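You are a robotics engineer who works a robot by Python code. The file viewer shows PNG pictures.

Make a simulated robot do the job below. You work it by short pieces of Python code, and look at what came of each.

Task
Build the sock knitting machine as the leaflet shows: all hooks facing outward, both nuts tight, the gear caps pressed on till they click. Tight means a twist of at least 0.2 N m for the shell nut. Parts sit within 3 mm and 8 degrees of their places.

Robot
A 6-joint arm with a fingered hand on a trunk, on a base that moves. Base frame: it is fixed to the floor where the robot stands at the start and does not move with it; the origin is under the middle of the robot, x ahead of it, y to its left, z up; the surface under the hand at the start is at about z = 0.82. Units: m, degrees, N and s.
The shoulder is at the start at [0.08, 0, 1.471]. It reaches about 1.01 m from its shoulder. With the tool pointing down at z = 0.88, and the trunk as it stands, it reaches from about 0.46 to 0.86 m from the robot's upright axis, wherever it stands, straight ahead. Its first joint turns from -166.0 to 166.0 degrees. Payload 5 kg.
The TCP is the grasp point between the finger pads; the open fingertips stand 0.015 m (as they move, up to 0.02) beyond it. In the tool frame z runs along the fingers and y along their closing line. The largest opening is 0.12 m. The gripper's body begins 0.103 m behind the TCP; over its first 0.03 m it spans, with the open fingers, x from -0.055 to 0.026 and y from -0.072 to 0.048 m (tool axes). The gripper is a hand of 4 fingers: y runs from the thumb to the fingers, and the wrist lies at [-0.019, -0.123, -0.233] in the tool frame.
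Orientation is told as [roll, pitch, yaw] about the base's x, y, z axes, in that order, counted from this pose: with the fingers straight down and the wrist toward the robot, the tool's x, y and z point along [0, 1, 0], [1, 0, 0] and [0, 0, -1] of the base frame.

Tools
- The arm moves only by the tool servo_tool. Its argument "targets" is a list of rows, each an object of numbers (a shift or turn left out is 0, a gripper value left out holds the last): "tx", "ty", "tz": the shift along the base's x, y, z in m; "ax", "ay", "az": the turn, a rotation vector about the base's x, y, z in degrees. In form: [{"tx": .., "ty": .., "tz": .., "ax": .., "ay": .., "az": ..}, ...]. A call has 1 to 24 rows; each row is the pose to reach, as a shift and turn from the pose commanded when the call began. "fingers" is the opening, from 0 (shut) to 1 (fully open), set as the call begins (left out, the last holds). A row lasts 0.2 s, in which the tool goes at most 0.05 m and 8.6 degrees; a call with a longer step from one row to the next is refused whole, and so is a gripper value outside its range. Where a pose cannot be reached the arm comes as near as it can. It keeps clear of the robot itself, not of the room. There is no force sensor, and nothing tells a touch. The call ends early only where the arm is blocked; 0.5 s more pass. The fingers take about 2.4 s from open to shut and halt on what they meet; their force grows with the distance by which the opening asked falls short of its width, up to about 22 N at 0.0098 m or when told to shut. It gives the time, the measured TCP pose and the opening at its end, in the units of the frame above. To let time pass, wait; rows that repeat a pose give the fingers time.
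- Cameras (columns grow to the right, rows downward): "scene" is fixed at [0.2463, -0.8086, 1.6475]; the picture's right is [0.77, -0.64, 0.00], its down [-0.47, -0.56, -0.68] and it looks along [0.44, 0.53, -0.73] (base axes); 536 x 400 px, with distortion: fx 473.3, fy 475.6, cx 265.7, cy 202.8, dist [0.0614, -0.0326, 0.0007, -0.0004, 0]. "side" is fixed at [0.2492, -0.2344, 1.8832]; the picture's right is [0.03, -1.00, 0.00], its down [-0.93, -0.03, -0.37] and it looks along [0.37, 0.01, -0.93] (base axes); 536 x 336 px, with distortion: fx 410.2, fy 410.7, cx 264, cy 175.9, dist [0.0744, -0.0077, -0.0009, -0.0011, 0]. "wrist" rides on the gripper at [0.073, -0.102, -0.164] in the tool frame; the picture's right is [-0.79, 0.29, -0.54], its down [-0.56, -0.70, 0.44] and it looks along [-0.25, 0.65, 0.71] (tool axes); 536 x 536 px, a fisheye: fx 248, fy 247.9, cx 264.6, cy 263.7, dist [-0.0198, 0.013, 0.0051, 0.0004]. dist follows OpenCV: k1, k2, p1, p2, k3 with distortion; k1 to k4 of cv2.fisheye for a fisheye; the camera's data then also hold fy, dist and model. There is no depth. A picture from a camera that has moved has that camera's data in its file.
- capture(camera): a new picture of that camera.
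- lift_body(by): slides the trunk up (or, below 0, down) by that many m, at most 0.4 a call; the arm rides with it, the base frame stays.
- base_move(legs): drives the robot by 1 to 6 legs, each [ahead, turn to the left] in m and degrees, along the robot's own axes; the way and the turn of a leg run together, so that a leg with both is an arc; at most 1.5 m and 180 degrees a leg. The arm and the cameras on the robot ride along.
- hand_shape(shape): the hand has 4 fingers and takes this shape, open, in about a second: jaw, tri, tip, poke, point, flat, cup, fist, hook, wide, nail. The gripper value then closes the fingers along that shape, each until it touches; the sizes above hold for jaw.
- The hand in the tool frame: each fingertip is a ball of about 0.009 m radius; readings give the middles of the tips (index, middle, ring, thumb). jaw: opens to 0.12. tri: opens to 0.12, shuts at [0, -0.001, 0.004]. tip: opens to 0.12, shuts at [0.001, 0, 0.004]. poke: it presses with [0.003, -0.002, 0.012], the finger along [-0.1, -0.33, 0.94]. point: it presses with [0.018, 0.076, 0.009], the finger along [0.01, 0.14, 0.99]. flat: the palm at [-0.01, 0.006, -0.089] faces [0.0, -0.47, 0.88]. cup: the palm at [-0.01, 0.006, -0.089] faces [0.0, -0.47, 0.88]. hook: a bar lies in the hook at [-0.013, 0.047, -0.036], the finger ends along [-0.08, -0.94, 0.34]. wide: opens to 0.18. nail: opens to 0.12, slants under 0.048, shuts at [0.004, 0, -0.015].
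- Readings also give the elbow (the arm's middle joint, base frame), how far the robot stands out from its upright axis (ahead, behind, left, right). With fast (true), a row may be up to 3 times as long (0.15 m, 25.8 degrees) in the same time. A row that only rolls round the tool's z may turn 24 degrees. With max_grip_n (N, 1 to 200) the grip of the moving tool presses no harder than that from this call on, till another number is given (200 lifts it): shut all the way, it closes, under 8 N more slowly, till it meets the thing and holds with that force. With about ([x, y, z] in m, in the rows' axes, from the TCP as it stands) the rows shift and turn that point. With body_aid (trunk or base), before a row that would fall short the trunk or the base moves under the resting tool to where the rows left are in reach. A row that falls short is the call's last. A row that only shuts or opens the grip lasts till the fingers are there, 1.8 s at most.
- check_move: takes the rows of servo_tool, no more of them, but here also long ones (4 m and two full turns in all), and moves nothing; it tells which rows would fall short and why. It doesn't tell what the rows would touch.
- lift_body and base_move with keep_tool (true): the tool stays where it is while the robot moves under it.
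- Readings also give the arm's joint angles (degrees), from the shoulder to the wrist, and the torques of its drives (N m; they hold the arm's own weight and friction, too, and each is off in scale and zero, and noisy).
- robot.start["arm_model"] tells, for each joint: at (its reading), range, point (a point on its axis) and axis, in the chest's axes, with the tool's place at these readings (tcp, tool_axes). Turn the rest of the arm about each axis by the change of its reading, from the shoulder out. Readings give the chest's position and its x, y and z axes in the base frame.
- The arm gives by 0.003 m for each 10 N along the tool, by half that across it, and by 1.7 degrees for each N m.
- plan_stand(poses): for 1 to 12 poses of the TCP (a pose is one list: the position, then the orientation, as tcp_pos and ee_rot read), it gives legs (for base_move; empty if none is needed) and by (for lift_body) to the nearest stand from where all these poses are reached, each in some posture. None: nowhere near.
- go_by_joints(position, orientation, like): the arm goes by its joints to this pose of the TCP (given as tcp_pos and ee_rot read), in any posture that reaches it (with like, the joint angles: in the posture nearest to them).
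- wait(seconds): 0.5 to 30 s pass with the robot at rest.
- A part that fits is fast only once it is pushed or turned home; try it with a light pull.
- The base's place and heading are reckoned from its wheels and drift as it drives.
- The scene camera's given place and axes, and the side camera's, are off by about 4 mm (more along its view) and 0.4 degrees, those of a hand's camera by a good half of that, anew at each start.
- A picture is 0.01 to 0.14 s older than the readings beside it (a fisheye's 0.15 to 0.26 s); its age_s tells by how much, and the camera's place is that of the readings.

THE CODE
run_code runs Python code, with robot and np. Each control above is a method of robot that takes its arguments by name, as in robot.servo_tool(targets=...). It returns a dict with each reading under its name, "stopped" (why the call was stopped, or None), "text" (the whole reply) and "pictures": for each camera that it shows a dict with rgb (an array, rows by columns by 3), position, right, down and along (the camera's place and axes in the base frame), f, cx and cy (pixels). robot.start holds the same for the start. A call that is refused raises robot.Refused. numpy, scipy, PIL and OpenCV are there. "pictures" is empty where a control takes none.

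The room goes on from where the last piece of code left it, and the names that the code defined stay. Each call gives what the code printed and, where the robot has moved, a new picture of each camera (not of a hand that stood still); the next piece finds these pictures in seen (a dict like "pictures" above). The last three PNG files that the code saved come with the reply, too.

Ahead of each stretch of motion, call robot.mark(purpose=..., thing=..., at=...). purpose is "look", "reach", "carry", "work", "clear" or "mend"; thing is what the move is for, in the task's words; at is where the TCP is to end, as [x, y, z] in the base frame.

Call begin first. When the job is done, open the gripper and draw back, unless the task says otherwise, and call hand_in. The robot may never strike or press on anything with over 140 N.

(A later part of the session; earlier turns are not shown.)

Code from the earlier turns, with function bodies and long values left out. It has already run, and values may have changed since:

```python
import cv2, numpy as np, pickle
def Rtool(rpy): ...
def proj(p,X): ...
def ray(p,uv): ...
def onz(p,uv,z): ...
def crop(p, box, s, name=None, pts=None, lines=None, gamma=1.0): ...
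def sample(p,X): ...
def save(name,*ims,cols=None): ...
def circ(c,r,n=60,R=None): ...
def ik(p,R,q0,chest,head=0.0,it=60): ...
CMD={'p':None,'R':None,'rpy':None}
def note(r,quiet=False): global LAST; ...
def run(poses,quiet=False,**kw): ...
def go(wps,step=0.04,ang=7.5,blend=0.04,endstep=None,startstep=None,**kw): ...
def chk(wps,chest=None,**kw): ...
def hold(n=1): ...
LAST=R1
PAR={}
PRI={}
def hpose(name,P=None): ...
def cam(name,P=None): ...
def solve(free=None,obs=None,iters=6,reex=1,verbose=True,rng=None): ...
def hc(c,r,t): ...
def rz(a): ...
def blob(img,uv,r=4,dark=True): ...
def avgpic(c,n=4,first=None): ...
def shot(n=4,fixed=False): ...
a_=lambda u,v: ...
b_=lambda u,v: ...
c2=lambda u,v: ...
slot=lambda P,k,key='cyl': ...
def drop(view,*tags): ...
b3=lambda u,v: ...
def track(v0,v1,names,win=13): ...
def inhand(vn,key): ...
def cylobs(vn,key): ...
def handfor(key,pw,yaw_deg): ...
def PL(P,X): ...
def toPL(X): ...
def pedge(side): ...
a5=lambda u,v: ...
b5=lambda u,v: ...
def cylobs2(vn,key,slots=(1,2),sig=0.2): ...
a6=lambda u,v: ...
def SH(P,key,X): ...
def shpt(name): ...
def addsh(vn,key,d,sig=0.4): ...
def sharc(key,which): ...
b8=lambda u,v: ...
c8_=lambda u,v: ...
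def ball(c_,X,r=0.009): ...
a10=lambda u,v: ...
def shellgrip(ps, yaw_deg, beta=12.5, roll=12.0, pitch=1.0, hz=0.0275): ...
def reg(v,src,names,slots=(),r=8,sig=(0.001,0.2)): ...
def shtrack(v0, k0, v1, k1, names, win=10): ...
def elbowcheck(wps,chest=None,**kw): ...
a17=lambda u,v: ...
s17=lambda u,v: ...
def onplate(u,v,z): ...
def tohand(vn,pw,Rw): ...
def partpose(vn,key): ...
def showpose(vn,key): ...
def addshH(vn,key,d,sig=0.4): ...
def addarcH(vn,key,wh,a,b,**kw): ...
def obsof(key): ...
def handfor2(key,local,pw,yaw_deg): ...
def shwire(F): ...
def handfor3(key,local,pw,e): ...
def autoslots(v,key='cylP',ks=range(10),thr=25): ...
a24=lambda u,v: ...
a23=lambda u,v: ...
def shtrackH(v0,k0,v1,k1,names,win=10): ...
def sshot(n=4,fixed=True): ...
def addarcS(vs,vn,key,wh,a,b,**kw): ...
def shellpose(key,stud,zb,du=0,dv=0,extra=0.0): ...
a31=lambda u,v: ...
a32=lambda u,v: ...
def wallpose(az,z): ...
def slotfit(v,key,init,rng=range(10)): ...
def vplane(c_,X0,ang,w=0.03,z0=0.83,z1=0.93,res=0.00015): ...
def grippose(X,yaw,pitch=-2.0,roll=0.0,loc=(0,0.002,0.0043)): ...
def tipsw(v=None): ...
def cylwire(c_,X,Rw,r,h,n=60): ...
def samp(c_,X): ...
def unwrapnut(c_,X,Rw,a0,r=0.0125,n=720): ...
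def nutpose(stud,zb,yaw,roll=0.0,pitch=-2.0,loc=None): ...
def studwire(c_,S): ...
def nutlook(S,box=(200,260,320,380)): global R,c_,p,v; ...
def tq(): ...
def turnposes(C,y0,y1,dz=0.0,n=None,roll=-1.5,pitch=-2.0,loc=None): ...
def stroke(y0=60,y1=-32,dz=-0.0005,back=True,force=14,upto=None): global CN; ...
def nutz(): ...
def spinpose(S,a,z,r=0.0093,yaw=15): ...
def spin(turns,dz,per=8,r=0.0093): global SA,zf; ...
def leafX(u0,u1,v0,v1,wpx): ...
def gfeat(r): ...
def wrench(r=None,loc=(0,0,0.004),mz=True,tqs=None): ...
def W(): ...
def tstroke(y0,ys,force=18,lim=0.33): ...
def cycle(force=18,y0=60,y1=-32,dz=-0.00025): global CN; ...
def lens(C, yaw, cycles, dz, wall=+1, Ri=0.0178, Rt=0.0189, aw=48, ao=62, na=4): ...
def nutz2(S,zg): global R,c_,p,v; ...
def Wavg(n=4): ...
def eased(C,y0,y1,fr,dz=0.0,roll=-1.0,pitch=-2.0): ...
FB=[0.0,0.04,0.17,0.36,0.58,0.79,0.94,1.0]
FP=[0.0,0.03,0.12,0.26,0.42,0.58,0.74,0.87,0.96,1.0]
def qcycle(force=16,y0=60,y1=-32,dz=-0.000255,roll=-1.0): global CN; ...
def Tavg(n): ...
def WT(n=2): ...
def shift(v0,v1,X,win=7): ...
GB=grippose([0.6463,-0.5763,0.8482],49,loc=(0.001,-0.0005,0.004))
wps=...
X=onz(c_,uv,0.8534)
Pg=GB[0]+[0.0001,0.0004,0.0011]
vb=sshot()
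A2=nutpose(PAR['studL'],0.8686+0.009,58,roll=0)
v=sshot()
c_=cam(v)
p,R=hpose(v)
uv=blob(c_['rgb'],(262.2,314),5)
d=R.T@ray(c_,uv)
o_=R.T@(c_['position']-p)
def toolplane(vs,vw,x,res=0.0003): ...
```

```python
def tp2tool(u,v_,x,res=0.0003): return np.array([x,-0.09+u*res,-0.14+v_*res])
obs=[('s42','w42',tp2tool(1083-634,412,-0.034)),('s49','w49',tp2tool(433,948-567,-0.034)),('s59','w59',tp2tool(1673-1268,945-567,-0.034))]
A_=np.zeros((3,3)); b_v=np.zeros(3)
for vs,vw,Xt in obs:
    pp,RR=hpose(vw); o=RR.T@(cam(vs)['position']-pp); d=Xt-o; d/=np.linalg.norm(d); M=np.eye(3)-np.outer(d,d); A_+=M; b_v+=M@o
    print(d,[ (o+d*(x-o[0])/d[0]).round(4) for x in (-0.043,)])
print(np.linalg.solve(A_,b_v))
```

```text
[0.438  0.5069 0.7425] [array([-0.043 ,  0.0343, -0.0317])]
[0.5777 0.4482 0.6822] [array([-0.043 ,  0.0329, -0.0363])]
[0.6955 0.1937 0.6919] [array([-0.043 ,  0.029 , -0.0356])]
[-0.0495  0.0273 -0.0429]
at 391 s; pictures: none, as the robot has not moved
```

```python
NT=np.array([0.0011,0.0001,-0.001]); NL=np.array([0.0011,-0.0005,0.018]); SN=PAR['studL']
A2=nutpose(SN,0.8686+0.006,58,roll=0)
wps=[(CMD['p']+[-0.012,0.04,0.03],[0,-2,49]),(A2[0]+[0.004,-0.01,0.075],[0,-2,58]),(A2[0]+[0,0.001,0.03],A2[1]),A2]
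chk(wps); elbowcheck(wps)
go(wps,blend=[0.03,0.035,0.015],endstep=0.005)
v=sshot(); c_=cam(v); n=autoslots(v,'cylU'); PRI['v_'+v]=(np.zeros(6),np.array([.0007]*3+[np.radians(.15)]*3)); solve(['v_'+v]); c_=cam(v); p,R=hpose(v)
uv=blob(c_['rgb'],proj(c_,p+R@NT),5); print(n,uv,proj(c_,p+R@NT),'hand-cmd',(p-CMD['p'])*1e3,'bottom-stud',(p+R@NL-SN)*1e3)
L=studwire(c_,SN)+[proj(c_,circ(p+R@NT,0.0025,20)),proj(c_,circ(p+R@NL,0.0085,30))]
save('a.png',crop(c_,(200,260,320,380),8,lines=L,gamma=0.7))
```

```text
rows 22 max ik err 0.0005 qmin [ -17.    4.    0.   58.   17. -115.  -84.] qmax [ 59.  47.   0. 127.  44. -85. -22.] max dq 9.5
elbow closest [ 0.2751 -0.2875  1.0213] beyond edge -0.149
t 396.1 stop None tcp [0.4978, 0.1129, 0.8938] [0.3, -2.3, 58.0] err mm [ 0.1 -1.3  1.2] w 0.0183 q [-16.7, 4.0, 0.0, 116.4, 17.8, -85.1, -24.4] tq [0.72, 14.51, -0.27, 10.59, 0.65, 1.21, 0.03] chest z 1.3858
  TEXT: ["joints allow a turn about the tool's z of: [100.0, -70.0]"]
w65 hand-tcp mm [-0.7 -0.  -1.8] rot [ 0.06 -2.14 57.99] [ 0.3 -2.3 58. ]
v_w65 [ 0.9  1.3 -0.6  0.6  0.2  1.4] +- [0.3 0.1 0.4 2.1 2.2 1.7]
9 [262.7359 313.4018] [262.1099 313.9815] hand-cmd [ 0.9478 -0.1014  0.3826] bottom-stud [ 0.9311 -0.0024  6.5261]
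at 397 s; pictures: scene, wrist, side, a.png
```

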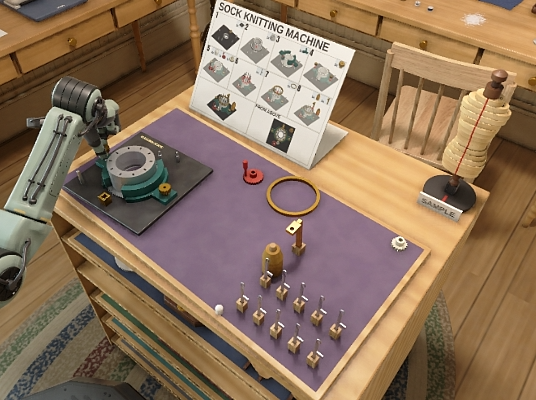

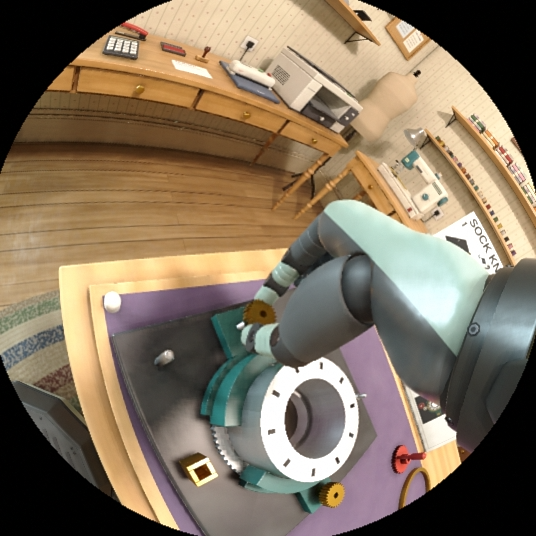

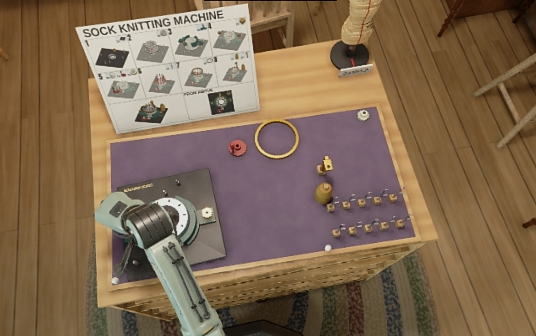

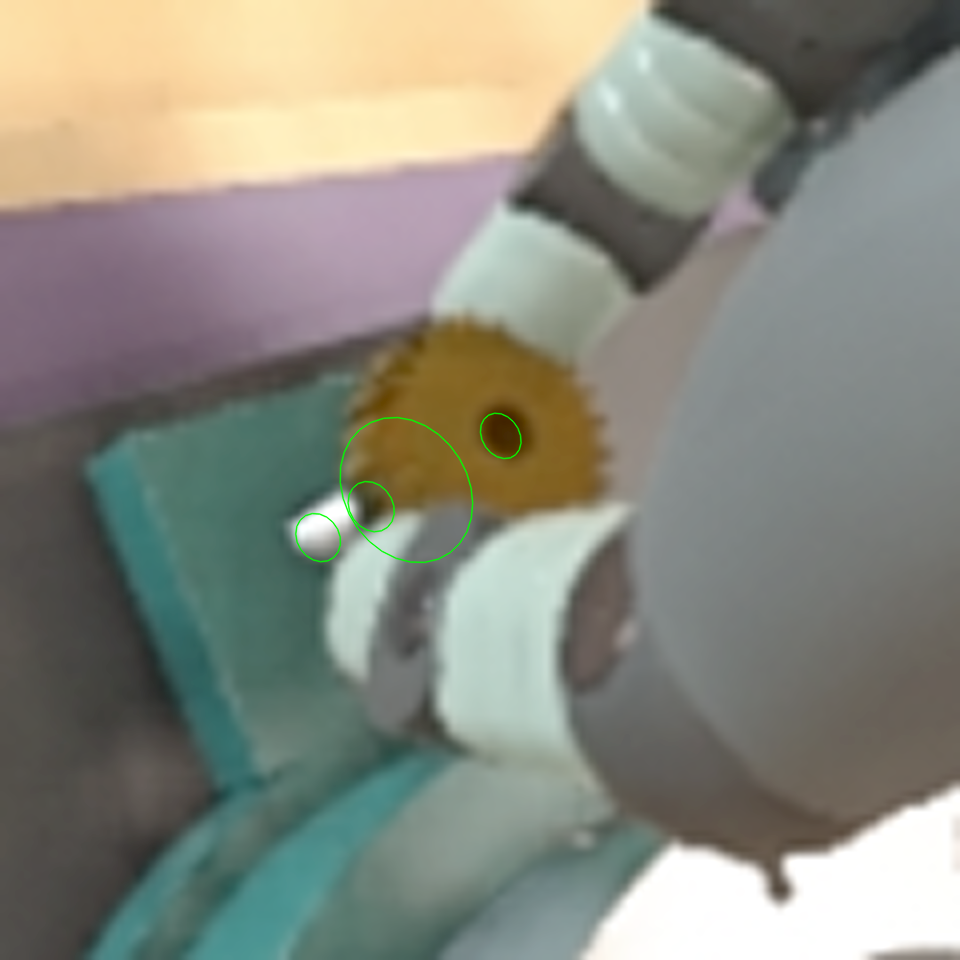

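```python
print(W(),LAST['fingertips'])
NL2=NL+[-0.0003,0.0005,0]
d=SN+[-0.0002,0.0003,0]-(p+R@NL2); print(d*1e3)
P0=CMD['p']+[d[0],d[1],0]; e0=CMD['rpy'].copy(); zc=CMD['p'][2]+d[2]
run([(np.r_[P0[:2],zc+dz],e0) for dz in (0.004,0.002,0.0,-0.0015,-0.003)]); print(W())
for i in range(3):
    run([(CMD['p']+[0,0,-0.0015],e0)],quiet=True); w=W(); print(CMD['p'][2].round(4),LAST['tcp_pos'],w)
    if w[2]<-2.5: break
nutlook(SN)
```

```text
[ 0.02 -0.09  0.12 -0.01] [[0.0011, 0.0186, 0.005], [-0.0109, -0.0017, -0.0703], [-0.0339, -0.0047, -0.0781], [-0.0004, -0.0192, 0.0042]]
[-1.6499  0.037  -6.5446]
t 397.9 stop None tcp [0.4959, 0.1135, 0.8838] [0.3, -2.3, 58.0] err mm [-0.1 -0.7  0.7] w 0.018 q [-16.8, 3.2, 0.0, 115.6, 17.8, -83.5, -24.8] tq [-0.4, 15.16, -0.15, 10.38, 0.62, 1.18, 0.04] chest z 1.3858
  TEXT: ["joints allow a turn about the tool's z of: [100.0, -70.0]"]
[ 0.6   0.71 -0.86  0.02]
0.8816 [0.4965, 0.1138, 0.8826] [ 0.13  0.49 -0.48  0.03]
0.8801 [0.4965, 0.1137, 0.8823] [ 0.11  0.49 -2.7  -0.  ]
w66 hand-tcp mm [ 0.1  0.1 -0.7] rot [ 0.12 -2.22 57.99] [ 0.3 -2.4 58. ]
slots 8 hand-cmd [ 1.  -0.2  1.8] w 0.018 tq [0.03, 13.01, -0.23, 8.7, 0.58, 0.71, 0.03]
hole uv [263.1021 313.4984] on stud axis: z 0.8834 miss mm [-0.  0.] in tool [ 0.6  0.7 -1.5]
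at 399 s; pictures: scene, wrist, side, a.png
```

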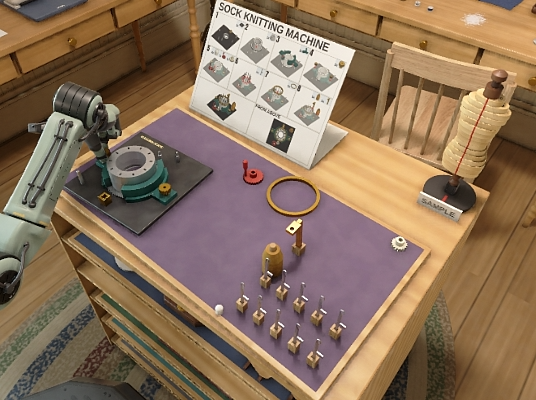

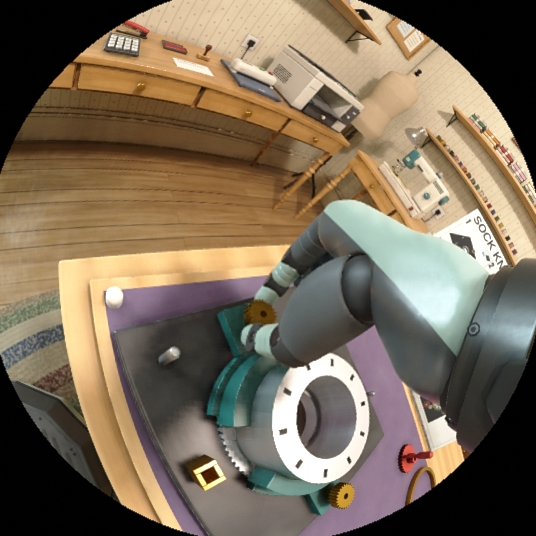

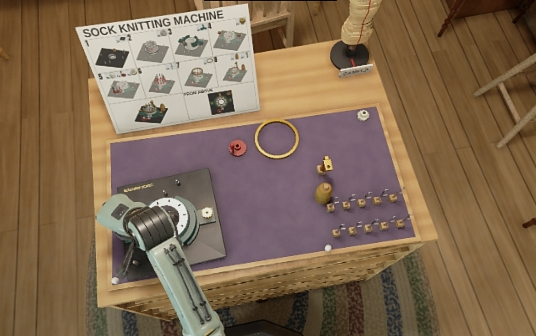

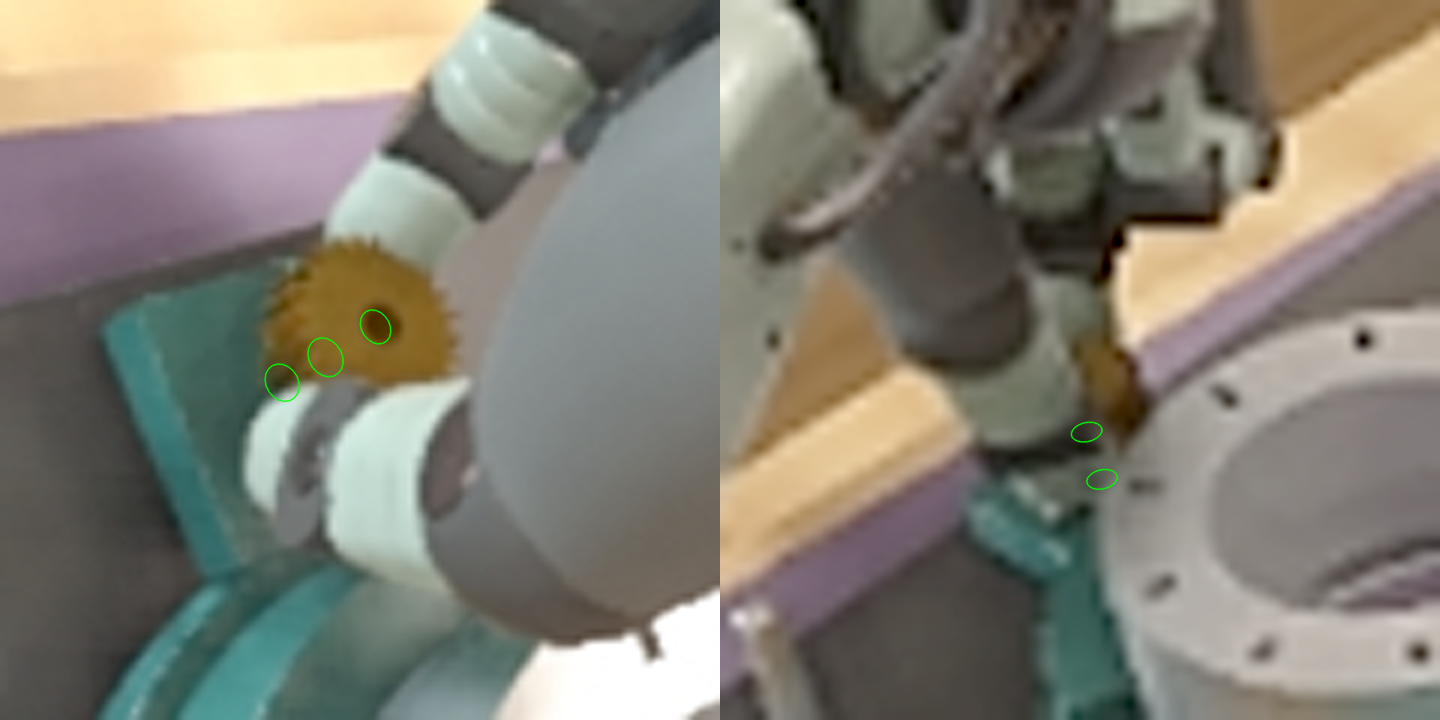

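```python
NA=np.array([0.0006,-0.0005,0.004])
CN=CMD['p']+Rtool(CMD['rpy'])@NA+[0,-0.0002,0.0003]; print(CN)
ps=[grippose(CN,58-88*t,-2.0,-6*max(0,(t-0.4)/0.6),NA) for t in np.arange(1,13)/12]
q=np.array(LAST['joint angles']); ch=np.array(LAST['chest position'])
for p_,e_ in ps+[grippose(CN-[0,0,0.003],-32,-2,-7,NA)]:
    q,er=ik(p_,Rtool(e_),q,ch,12.73)
print(q,er); q,er=ik(*(lambda a:(a[0],Rtool(a[1])))(grippose(CN,60,-2,-7,NA)),LAST['joint angles'],ch,12.73); print(q,er)
robot.mark(purpose='work',thing='second nut',at=CMD['p'].round(4).tolist())
run(ps); print(W()); nutlook(SN)
```

```text
[0.4953 0.114  0.8763]
[ -41.8143   15.812     0.       98.0027  -42.9188 -111.4445   67.104 ] 1.1660251011408734e-07
[-20.4011   1.8004   0.     116.9014  11.5424 -80.771  -27.0271] 5.288683971406218e-06
t 402.1 stop None tcp [0.4961, 0.1139, 0.8823] [-5.9, -2.3, -30.1] err mm [0.6 0.2 1.9] w 0.0181 q [-41.8, 14.7, 0.0, 100.3, -42.8, -110.3, 65.6] tq [2.18, 17.29, -0.05, 8.45, -1.04, -0.06, 0.04] chest z 1.3855
  TEXT: ["joints allow a turn about the tool's z of: [10.0, -150.0]"]
[ 1.15 -3.   -3.59 -0.13]
w67 hand-tcp mm [-0.1  0.  -1.3] rot [ -6.1   -2.01 -30.08] [ -6.1  -2.2 -30. ]
slots 0 hand-cmd [0.6 0.1 1.6] w 0.0181 tq [1.75, 17.29, -0.32, 8.41, -1.07, -0.08, 0.0]
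hole uv [262.3414 314.2512] on stud axis: z 0.8831 miss mm [-0.3 -0.1] in tool [ 0.9 -0.1 -1.2]
at 403 s; pictures: scene, wrist, side, a.png
```

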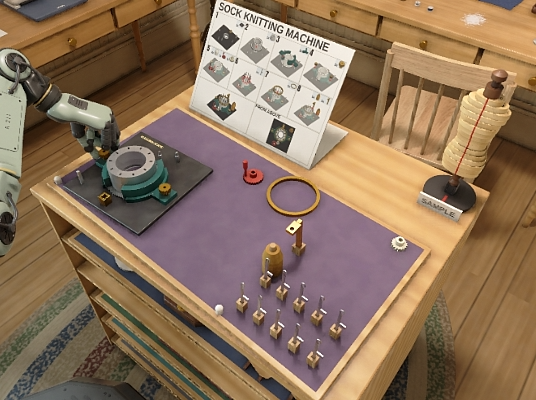

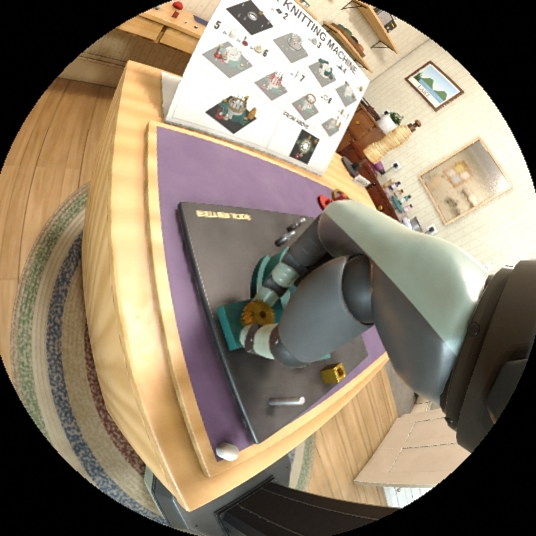

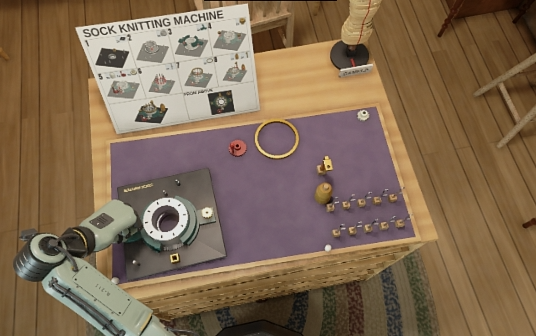

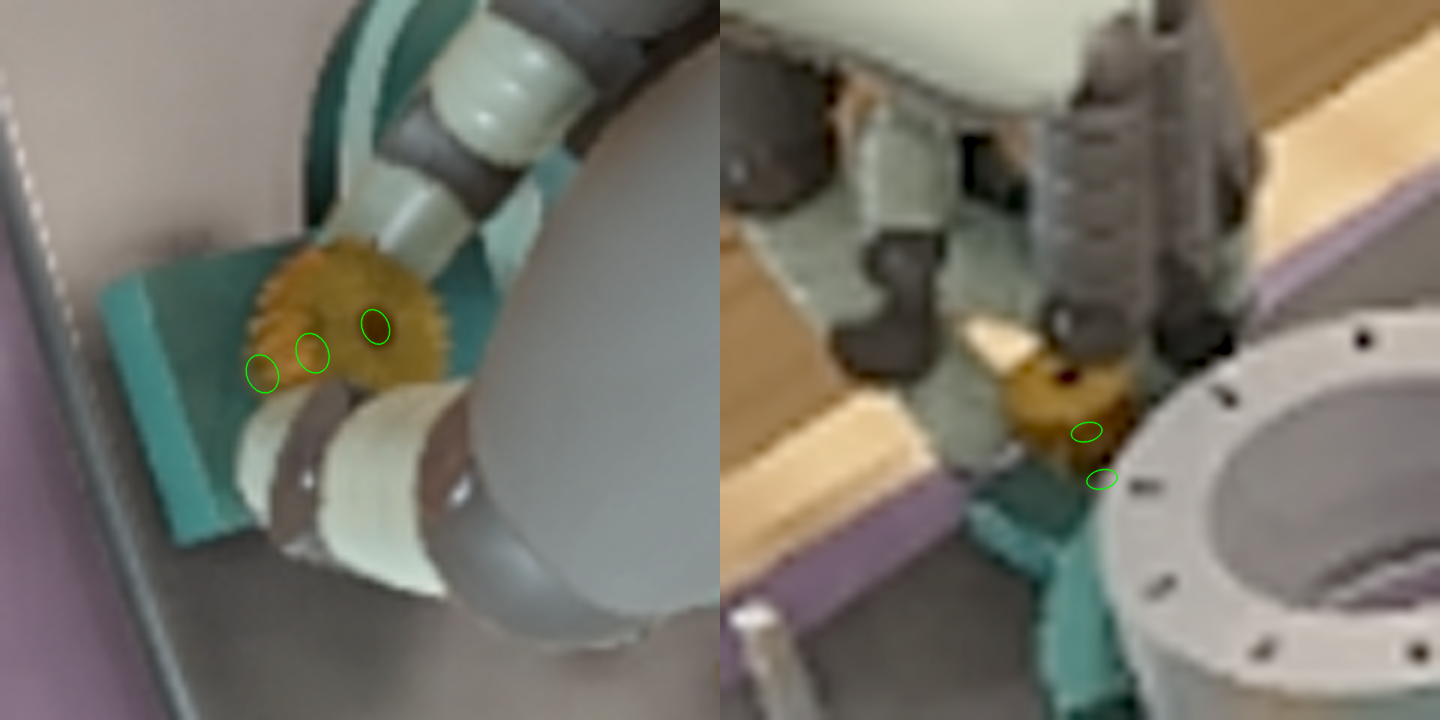

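```python
CN=CN+[0.0003,0.0005,0.0008]
def qcycle(force=14,y0=60,y1=-30,dz=-0.00025,roll=-6.0):
    global CN
    run(eased(CN,CMD['rpy'][2],y0,FB,roll=roll),quiet=True,fingers=0.28,fast=True); a=(LAST['grip_width'],W())
    run(eased(CN,y0,y1,FP,dz,roll=roll),quiet=True,fingers=0.0,max_grip_n=force,fast=True); CN=CN+[0,0,dz]; w=W()
    print('t',LAST['time_s'],'back',a[0],a[1],'end',LAST['ee_rot'][2],LAST['grip_width'],w); return w
for i in range(3):
    w=qcycle()
    if np.linalg.norm(w[:3])>7: break
nutlook(SN)
```

```text
t 408.7 back 0.0334 [-0.27  0.25  0.44 -0.04] end -30.1 0.0187 [-2.25 -2.25 -0.49 -0.08]
t 415.0 back 0.0331 [-0.36 -0.02  0.38 -0.07] end -30.1 0.0204 [-2.75 -1.64  1.41 -0.08]
t 420.8 back 0.0335 [-0.25 -0.13  0.66 -0.07] end -30.2 0.0209 [-1.66 -0.52 -0.35 -0.1 ]
w68 hand-tcp mm [ 0.5 -1.3 -0.9] rot [ -5.76  -2.07 -30.01] [ -5.8  -2.1 -30. ]
slots 0 hand-cmd [ 1.6 -0.6  0.2] w 0.0209 tq [-0.12, 17.62, -0.3, 9.41, -0.55, 0.19, 0.01]
hole uv [262.3771 315.1405] on stud axis: z 0.8820 miss mm [0.1 0. ] in tool [ 0.7 -1.  -1.5]
at 421 s; pictures: scene, wrist, side, a.png
```

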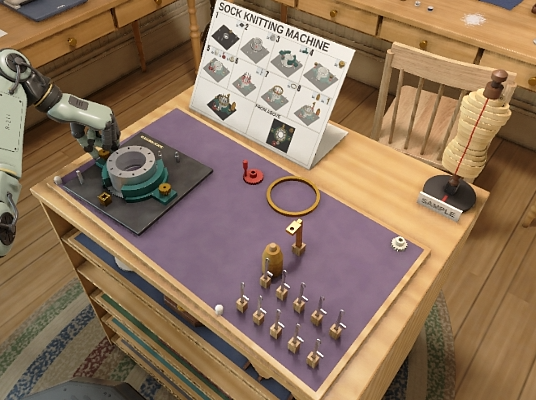

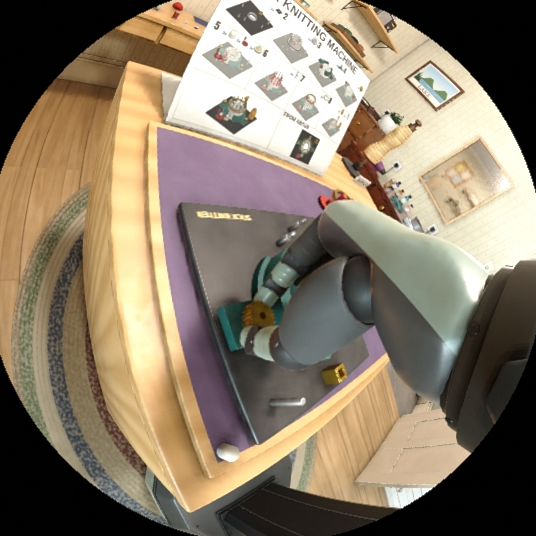

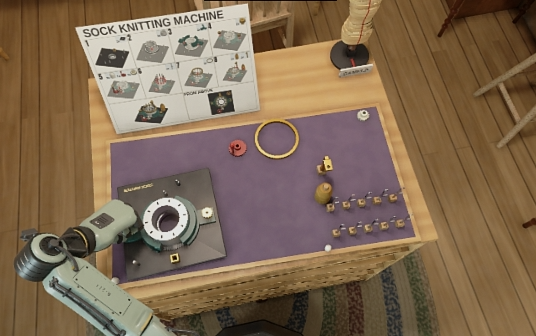

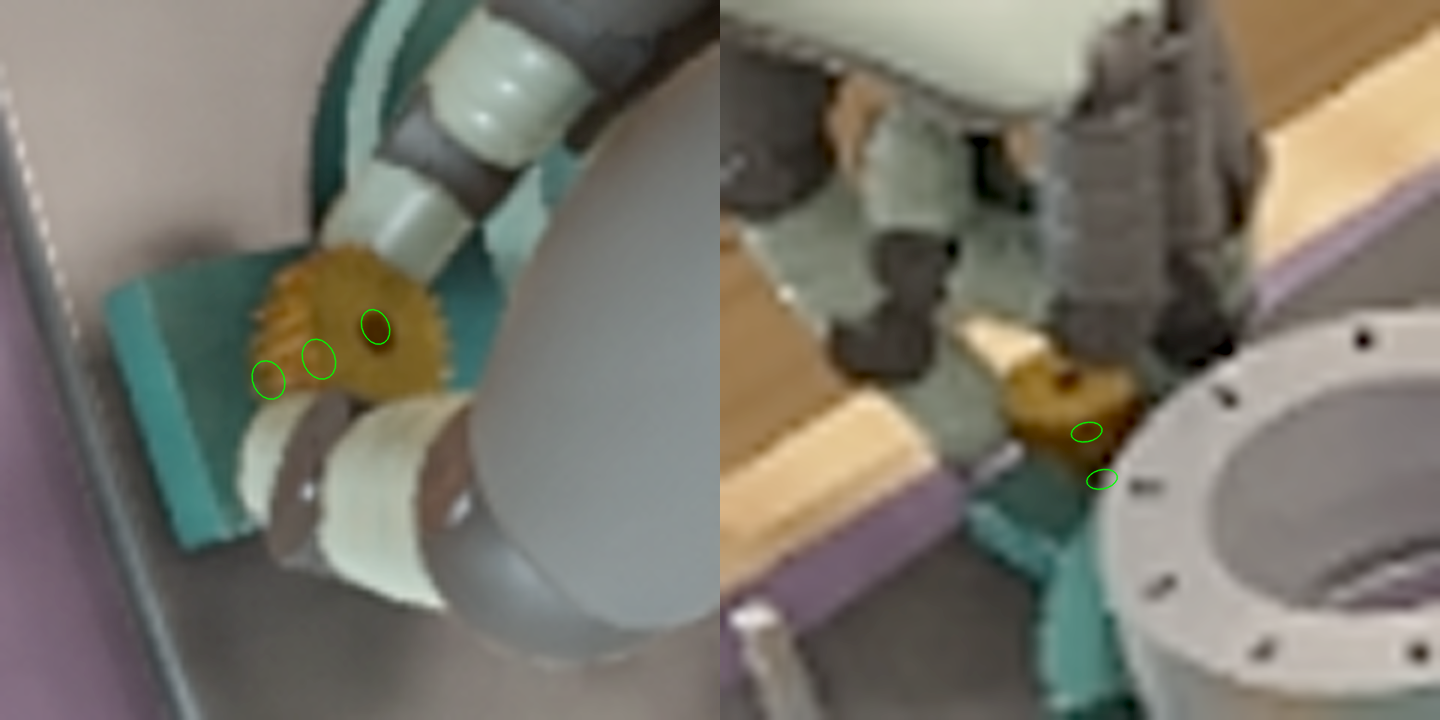

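```python
CN=CN+[0.0004,0.0003,0]
for i in range(11):
    w=qcycle()
    if np.linalg.norm(w[:3])>7 or w[3]<-0.2: break
print(i); nutlook(SN)
```

```text
t 427.9 back 0.0352 [-0.49 -0.09  0.56 -0.1 ] end -30.0 0.0208 [-1.17  0.03 -0.69 -0.03]
t 434.2 back 0.0338 [-0.51 -0.27  1.54 -0.03] end -30.4 0.018 [-4.32 -0.93  0.14 -0.05]
t 440.4 back 0.037 [-0.87 -0.32  1.13 -0.04] end -29.9 0.0229 [ 1.99 -2.95 -1.32 -0.1 ]
t 446.8 back 0.0349 [-0.68 -0.42  1.04  0.04] end -29.9 0.0226 [-1.76 -0.37 -0.39 -0.13]
t 452.8 back 0.0345 [-0.65 -0.14  0.59 -0.07] end -30.4 0.0207 [-3.75 -2.13 -0.3  -0.05]
t 459.1 back 0.0341 [-1.05 -0.61  1.71 -0.08] end -30.2 0.0161 [-2.48 -1.11 -0.68 -0.1 ]
t 465.0 back 0.0332 [-0.64 -0.01  0.49 -0.09] end -29.9 0.0185 [-1.53 -1.21  0.12 -0.12]
t 471.4 back 0.0314 [-0.1   0.35  0.41 -0.06] end -30.2 0.0179 [-0.61 -0.57 -1.42 -0.14]
t 477.6 back 0.0347 [-1.08 -0.45  1.87 -0.1 ] end -30.2 0.0209 [-0.79 -0.35  0.07 -0.07]
t 483.7 back 0.0335 [-0.68 -0.22  1.1  -0.04] end -30.4 0.0187 [-0.94 -2.06 -1.17  0.01]
t 489.9 back 0.0324 [-0.35  0.05  0.99 -0.08] end -30.1 0.0202 [-0.06 -0.01 -0.99 -0.07]
10
w69 hand-tcp mm [0.7 0.3 1.2] rot [ -5.88  -1.94 -29.96] [ -5.8  -2.2 -29.9]
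slots 0 hand-cmd [-0.6 -1.4  0.9] w 0.0201 tq [-1.8, 18.34, -0.28, 10.24, -0.58, -0.25, 0.04]
hole uv [262.971  314.7249] on stud axis: z 0.8808 miss mm [-1.5 -0.6] in tool [ 0.7 -0.9 -2.2]
at 490 s; pictures: scene, wrist, side, a.png
```

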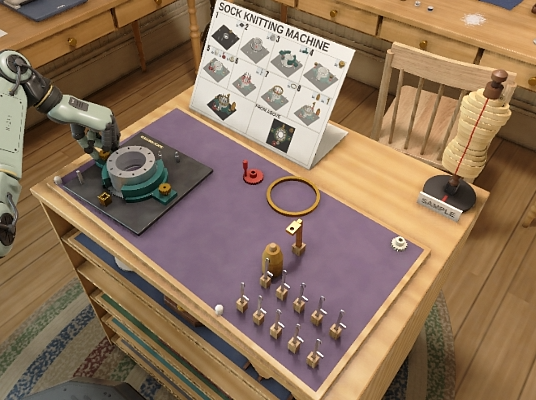

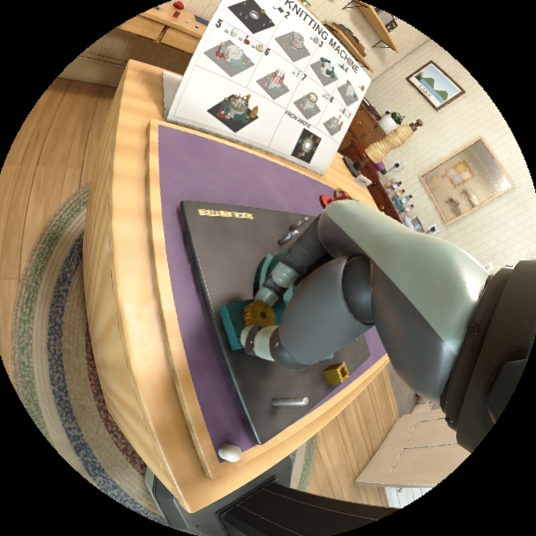

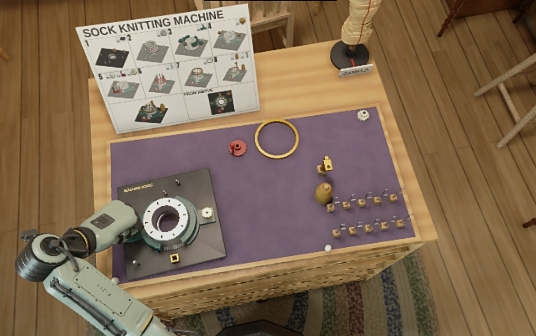

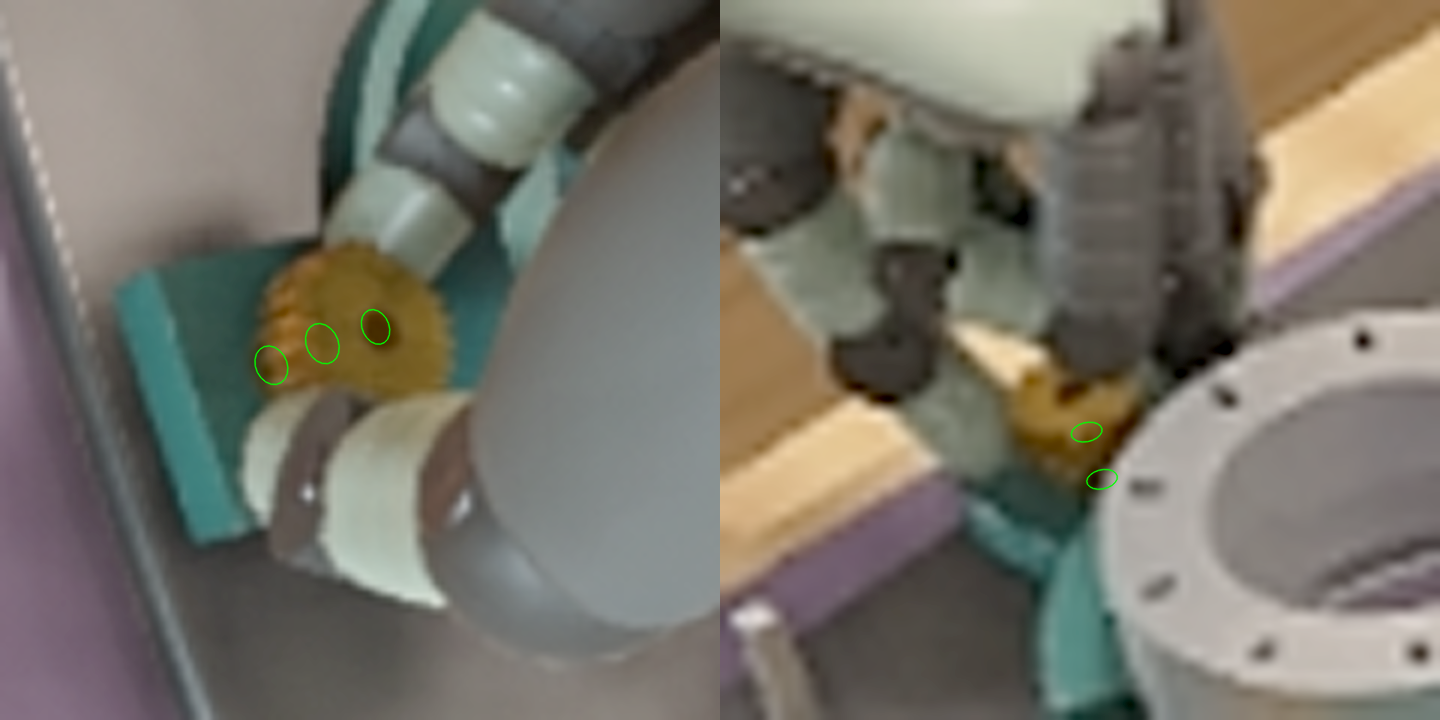

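```python
def careful(force=14,roll=-6.0):
    global CN
    run(eased(CN,CMD['rpy'][2],60,FB,roll=roll),quiet=True,fingers=0.28,fast=True); b=W()
    y=60
    for y1 in (30,0,-30):
        ps=turnposes(CN,y,y1,roll=roll); 
        if y==60: ps=hold(1)+ps
        run(ps,quiet=True,fingers=0.0,max_grip_n=force); y=y1; w=W(); print(y1,LAST['grip_width'],w,LAST['fingertips'][3])
        if w[3]<-0.17 or np.linalg.norm(w[:3])>6.5: return True
    CN=CN+[0,0,-0.00025]; return False
if not careful(): print(careful())
```

```text
30 0.0169 [-3.32 -2.54  0.95 -0.07] [0.0004, -0.0206, 0.0025]
0 0.0169 [-3.06 -1.73  1.02 -0.09] [0.0, -0.0204, 0.0043]
-30 0.0171 [-2.73 -1.43  1.01 -0.13] [0.0001, -0.021, 0.003]
30 0.0188 [-0.34  1.09  2.5  -0.07] [-0.0007, -0.0199, 0.0042]
0 0.0188 [ 0.    0.18 -0.18 -0.16] [-0.0006, -0.02, 0.003]
-30 0.0181 [ 1.05  1.25  0.25 -0.07] [0.001, -0.0201, 0.0034]
False
at 506 s; pictures: scene, wrist, side
```

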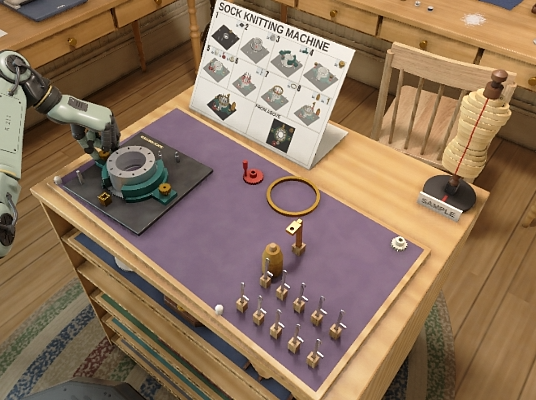

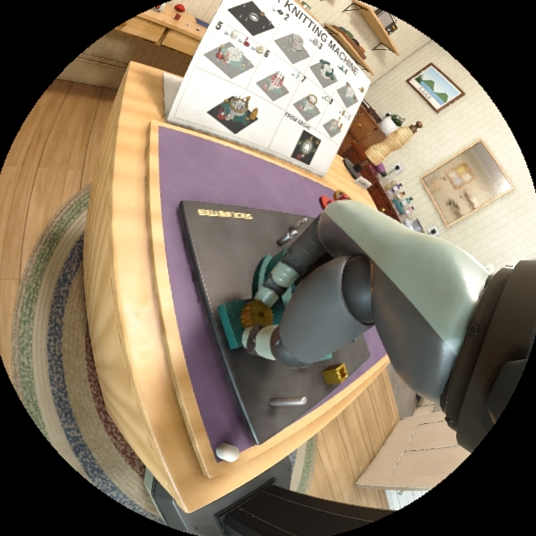

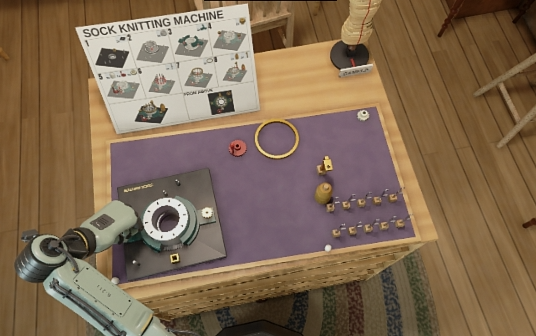

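```python
v=sshot()
c67=cam('w67')
names=[]
for nm,uv,z in (('tA',(217.5,307.5),0.8557),('tB',(231,350),0.8455),('tC',(179,204),0.8455),('tD',(257,441),0.8455),('tE',(334,374),0.866),('tF',(228,452),0.845),('tG',(205,214),0.8455),('tH',(240,215),0.8455),('tI',(300,401),0.8835)):
    PAR[nm]=onz(c67,np.array(uv,float),z); names.append(nm)
for vv in ('w68','w69',v):
    PRI['v_'+vv]=(np.zeros(6),np.array([.0015]*3+[np.radians(.2)]*3)); track('w67',vv,names); solve(['v_'+vv],verbose=False)
for vv in ('w67','w68','w69',v):
    c=cam(vv); pp,RR=hpose(vv); uv=blob(c['rgb'],proj(c,np.r_[SN[:2],0.8805 if vv!='w67' else 0.883]),5.5); r=ray(c,uv); t=np.linalg.lstsq(r[:2,None],SN[:2]-c['position'][:2],rcond=None)[0][0]; X=c['position']+t*r; print(vv,X[2].round(4),((X-SN)[:2]*1e3).round(1),(RR.T@(X-pp)*1e3).round(1))
save('a.png',*[crop(cam(k),(232,288,292,348),12,gamma=0.6) for k in ('w69',v)])
print(W())
```

```text
w70 hand-tcp mm [-1.6 -0.2  0.2] rot [ -5.84  -2.14 -30.19] [ -5.8  -2.3 -30.1]
lost tG 0.93680954
w67 0.8831 [-0.3 -0.1] [ 0.9 -0.1 -1.2]
w68 0.8823 [-0.1 -0. ] [ 0.5 -0.7 -0.9]
w69 0.8798 [-0.2 -0.1] [ 0.4 -0.4 -1.5]
w70 0.8793 [-0.2 -0.1] [ 1.1 -0.2 -0.3]
[ 1.19  1.8   1.   -0.15]
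at 506 s; pictures: scene, wrist, side, a.png
```

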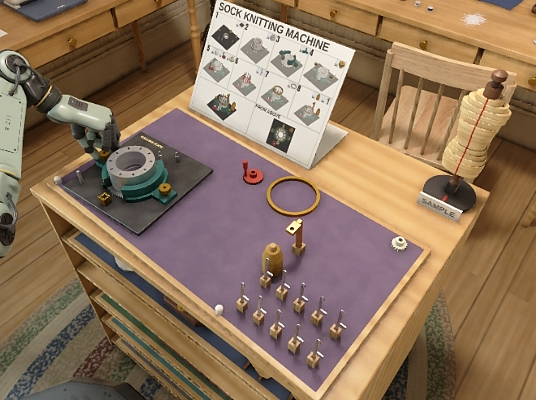

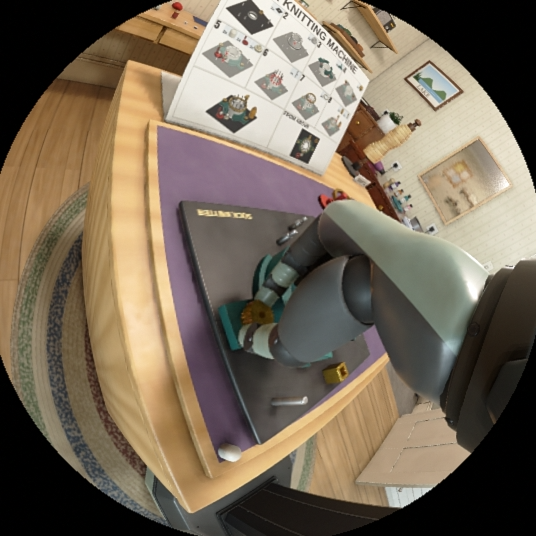

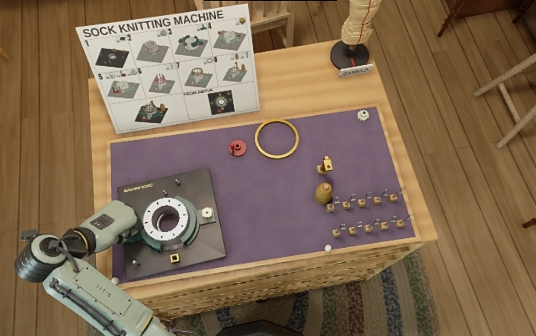

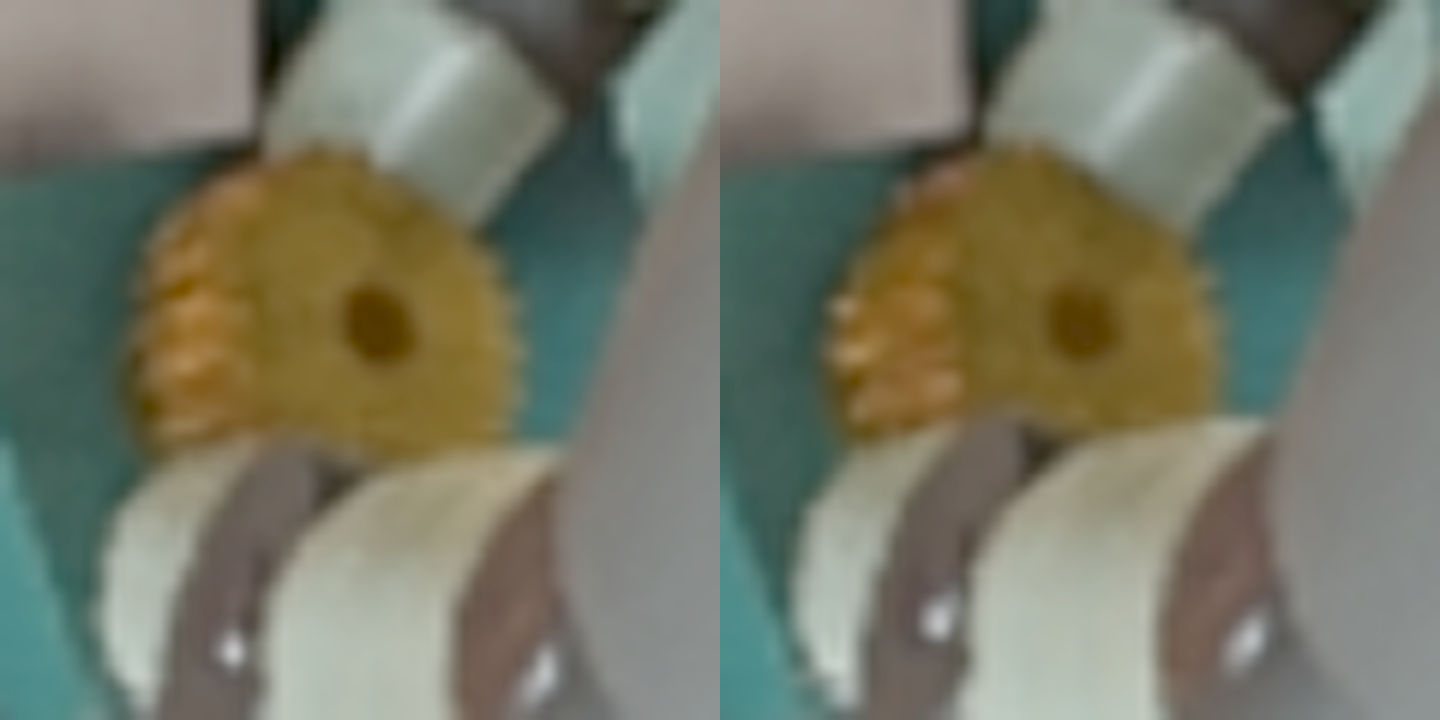

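```python
ps=[grippose(CN+[0,0,dz],y,-2,r,NA) for dz,y,r in ((0,-30,-6),(0.002,-26,-6),(0.007,-18,-6),(0.014,-10,-5),(0.021,-2,-5),(0.026,6,-4),(0.029,14,-4),(0.03,20,-3))]
run(ps,fingers=0.3)
note(robot.hand_shape(shape='tri')); print(LAST['fingertips'])
NA=np.array([0.0,0.0014,0.004]); CN=np.array([0.4962,0.1149,0.8736])
ps=[grippose(CN+[0,0,dz],y,-2,-3,NA) for dz,y in ((0.029,24),(0.028,29),(0.027,34),(0.026,39),(0.025,44),(0.023,48),(0.021,52),(0.018,55),(0.015,56),(0.011,57),(0.007,57),(0.003,57),(0.0,57))]
print(len(ps))
```

```text
t 509.3 stop None tcp [0.4969, 0.1143, 0.9088] [-3.1, -2.2, 19.7] err mm [ 0.4 -0.3  1.6] w 0.0369 q [-32.1, 3.3, 0.0, 120.2, -18.0, -88.1, 18.9] tq [1.4, 14.87, -0.46, 10.13, -0.18, 1.12, 0.08] chest z 1.3844
  TEXT: ["joints allow a turn about the tool's z of: [60.0, -100.0]"]
t 510.2 stop None tcp [0.4973, 0.1144, 0.9088] [-3.1, -2.2, 19.5] err mm [ 0.8 -0.2  1.6] w 0.1165 q [-32.1, 3.4, 0.0, 120.2, -18.0, -88.2, 19.1] tq [0.26, 14.46, -0.1, 10.39, -0.22, 1.19, 0.1] chest z 1.3844
[[0.0103, 0.066, 0.0051], [-0.012, 0.0662, 0.0049], [-0.0326, -0.0087, -0.066], [0.0003, -0.0681, 0.0027]]
13
at 510 s; pictures: scene, wrist, side
```

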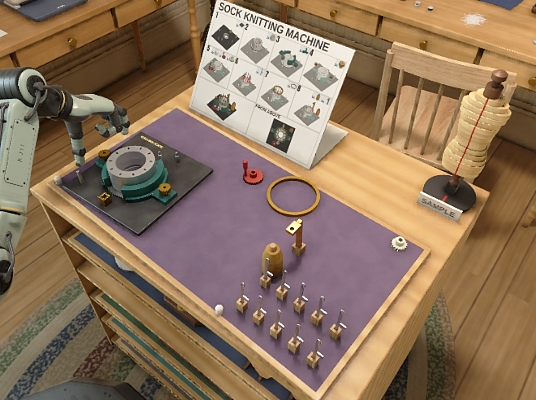

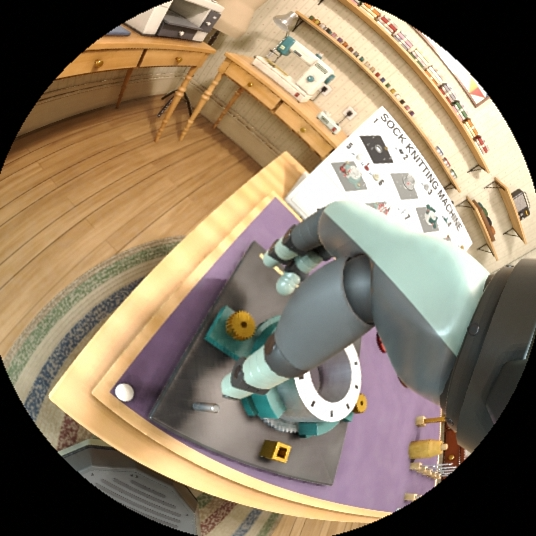

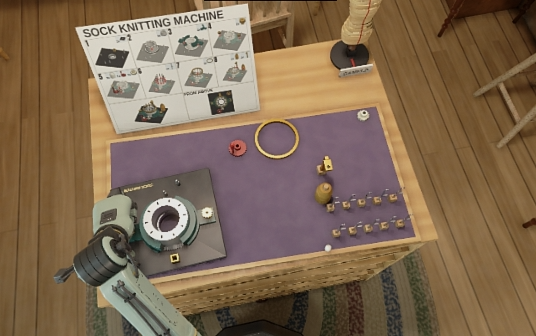

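```python
CN=np.array([0.4961,0.1151,0.8730])
ps=[grippose(CN+[0,0,dz],y,-2,-3,NA) for dz,y in ((0.029,24),(0.028,29),(0.027,34),(0.026,39),(0.025,44),(0.023,48),(0.021,52),(0.018,55),(0.015,56),(0.011,57),(0.007,57),(0.003,57),(0.0,57))]
run(ps,fingers=0.28,max_grip_n=200)
def WT(n=2):
    T_=np.r_[[tq()],Tavg(n-1)] if n>1 else np.array([tq()]); w=wrench(loc=NA,tqs=T_.mean(0))[0]; return np.r_[Rtool(LAST['ee_rot']).T@w[:3],w[3]].round(2)
print('free',WT(2),LAST['fingertips'])
run(hold(1),quiet=True,fingers=0.0); print('grip',LAST['grip_width'],WT(1),LAST['fingertips'])
def tsteps(y,ys,roll):
    for y1 in ys:
        run(turnposes(CN,y,y1,roll=roll,n=max(2,int(np.ceil(abs(y-y1)/6)))),quiet=True); y=y1; w=WT(2); F=np.array(LAST['fingertips'])
        print(y1,LAST['grip_width'],w,(F[[0,1,3],:2]*1e3).round(1).tolist())
        if w[3]<-0.36 or np.linalg.norm(w[:3])>11: break
tsteps(57,(40,28,18),-3)
```

```text
t 513.1 stop None tcp [0.4947, 0.1132, 0.8774] [-2.9, -2.3, 56.7] err mm [-0.4 -0.7  0.5] w 0.0327 q [-19.0, 1.9, 0.0, 116.3, 13.4, -81.1, -23.5] tq [0.19, 13.21, -0.2, 10.67, 0.52, 1.23, 0.06] chest z 1.3844
  TEXT: ["joints allow a turn about the tool's z of: [100.0, -70.0]"]
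free [ 0.14 -0.26 -0.47 -0.04] [[0.0112, 0.0254, 0.0045], [-0.0107, 0.0258, 0.0038], [-0.0326, -0.0083, -0.0652], [-0.0002, -0.0269, 0.0043]]
grip 0.016 [ 0.05  1.71 -1.12 -0.1 ] [[0.0121, 0.0161, 0.005], [-0.0116, 0.0168, 0.0038], [-0.0329, -0.008, -0.0717], [-0.0003, -0.0181, 0.0029]]
40 0.0151 [-1.85  1.92 -3.09 -0.11] [[12.7, 15.1], [-11.3, 18.1], [-2.7, -18.2]]
28 0.0147 [-2.14  1.3  -0.43 -0.19] [[11.8, 14.5], [-11.3, 18.1], [1.7, -16.6]]
18 0.0146 [-6.1   1.36 -0.15 -0.07] [[11.4, 11.8], [-12.0, 19.0], [5.7, -14.7]]
at 519 s; pictures: scene, wrist, side
```

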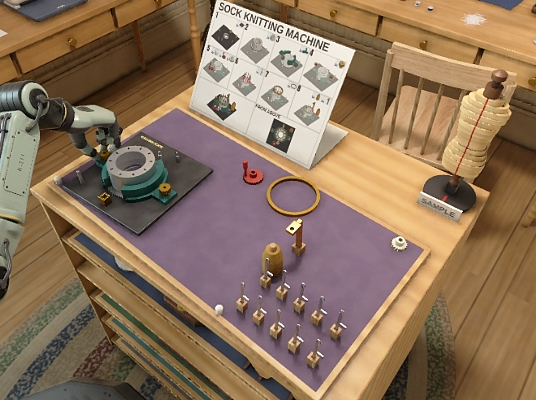

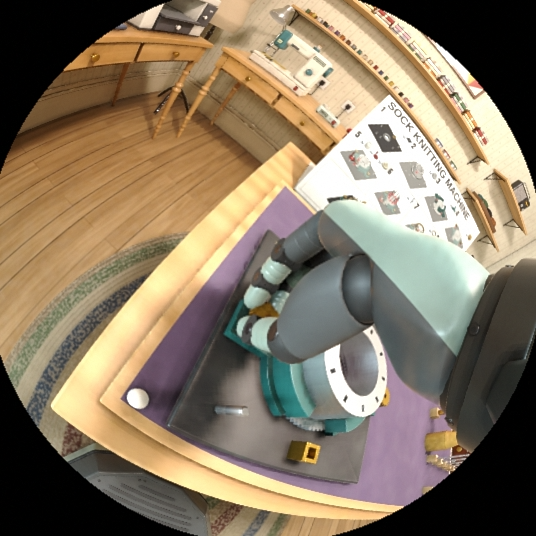

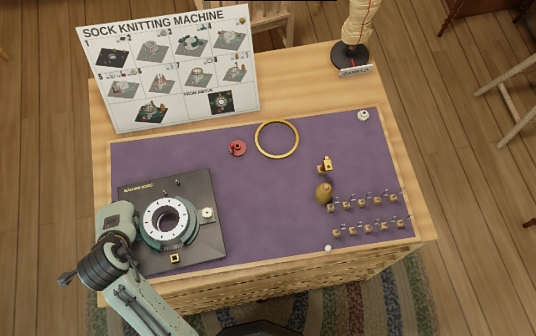

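```python
v=sshot(); c_=cam(v); n=autoslots(v,'cylU'); PRI['v_'+v]=(np.zeros(6),np.array([.0015]*3+[np.radians(.3)]*3))
if n: solve(['v_'+v],verbose=False)
c_=cam(v); p,R=hpose(v); print(n,LAST['fingertips'],'nut in tool',R.T@(np.r_[SN[:2],0.8793]-p)); print(tipsw(v)-np.r_[SN[:2],0.8793]); print(WT(3))
L=[ball(c_,t) for t in tipsw(v)[[0,1,3]]]+cylwire(c_,np.r_[SN[:2],0.8793],np.eye(3),0.0132,0.0105)
s_=cam('s'+v[1:]); uv=proj(s_,SN).astype(int)
save('a.png',crop(c_,(220,265,320,365),8,gamma=0.7,lines=L),crop(s_,(uv[0]-25,uv[1]-30,uv[0]+25,uv[1]+20),16,gamma=0.7))
```

```text
w71 hand-tcp mm [-1.1  1.1 -1. ] rot [-2.54 -2.06 18.02] [-2.6 -2.2 18. ]
4 [[0.0114, 0.0118, 0.0041], [-0.012, 0.019, 0.0045], [-0.0338, -0.0046, -0.0777], [0.0048, -0.0149, 0.0027]] nut in tool [-0.0052  0.0013 -0.0011]
[[ 0.0052  0.0188 -0.0056]
 [ 0.0192 -0.0012 -0.0046]
 [-0.0005 -0.0266  0.0775]
 [-0.0182  0.0043 -0.0049]]
[-7.6   1.83  0.56 -0.02]
at 521 s; pictures: scene, wrist, side, a.png
```

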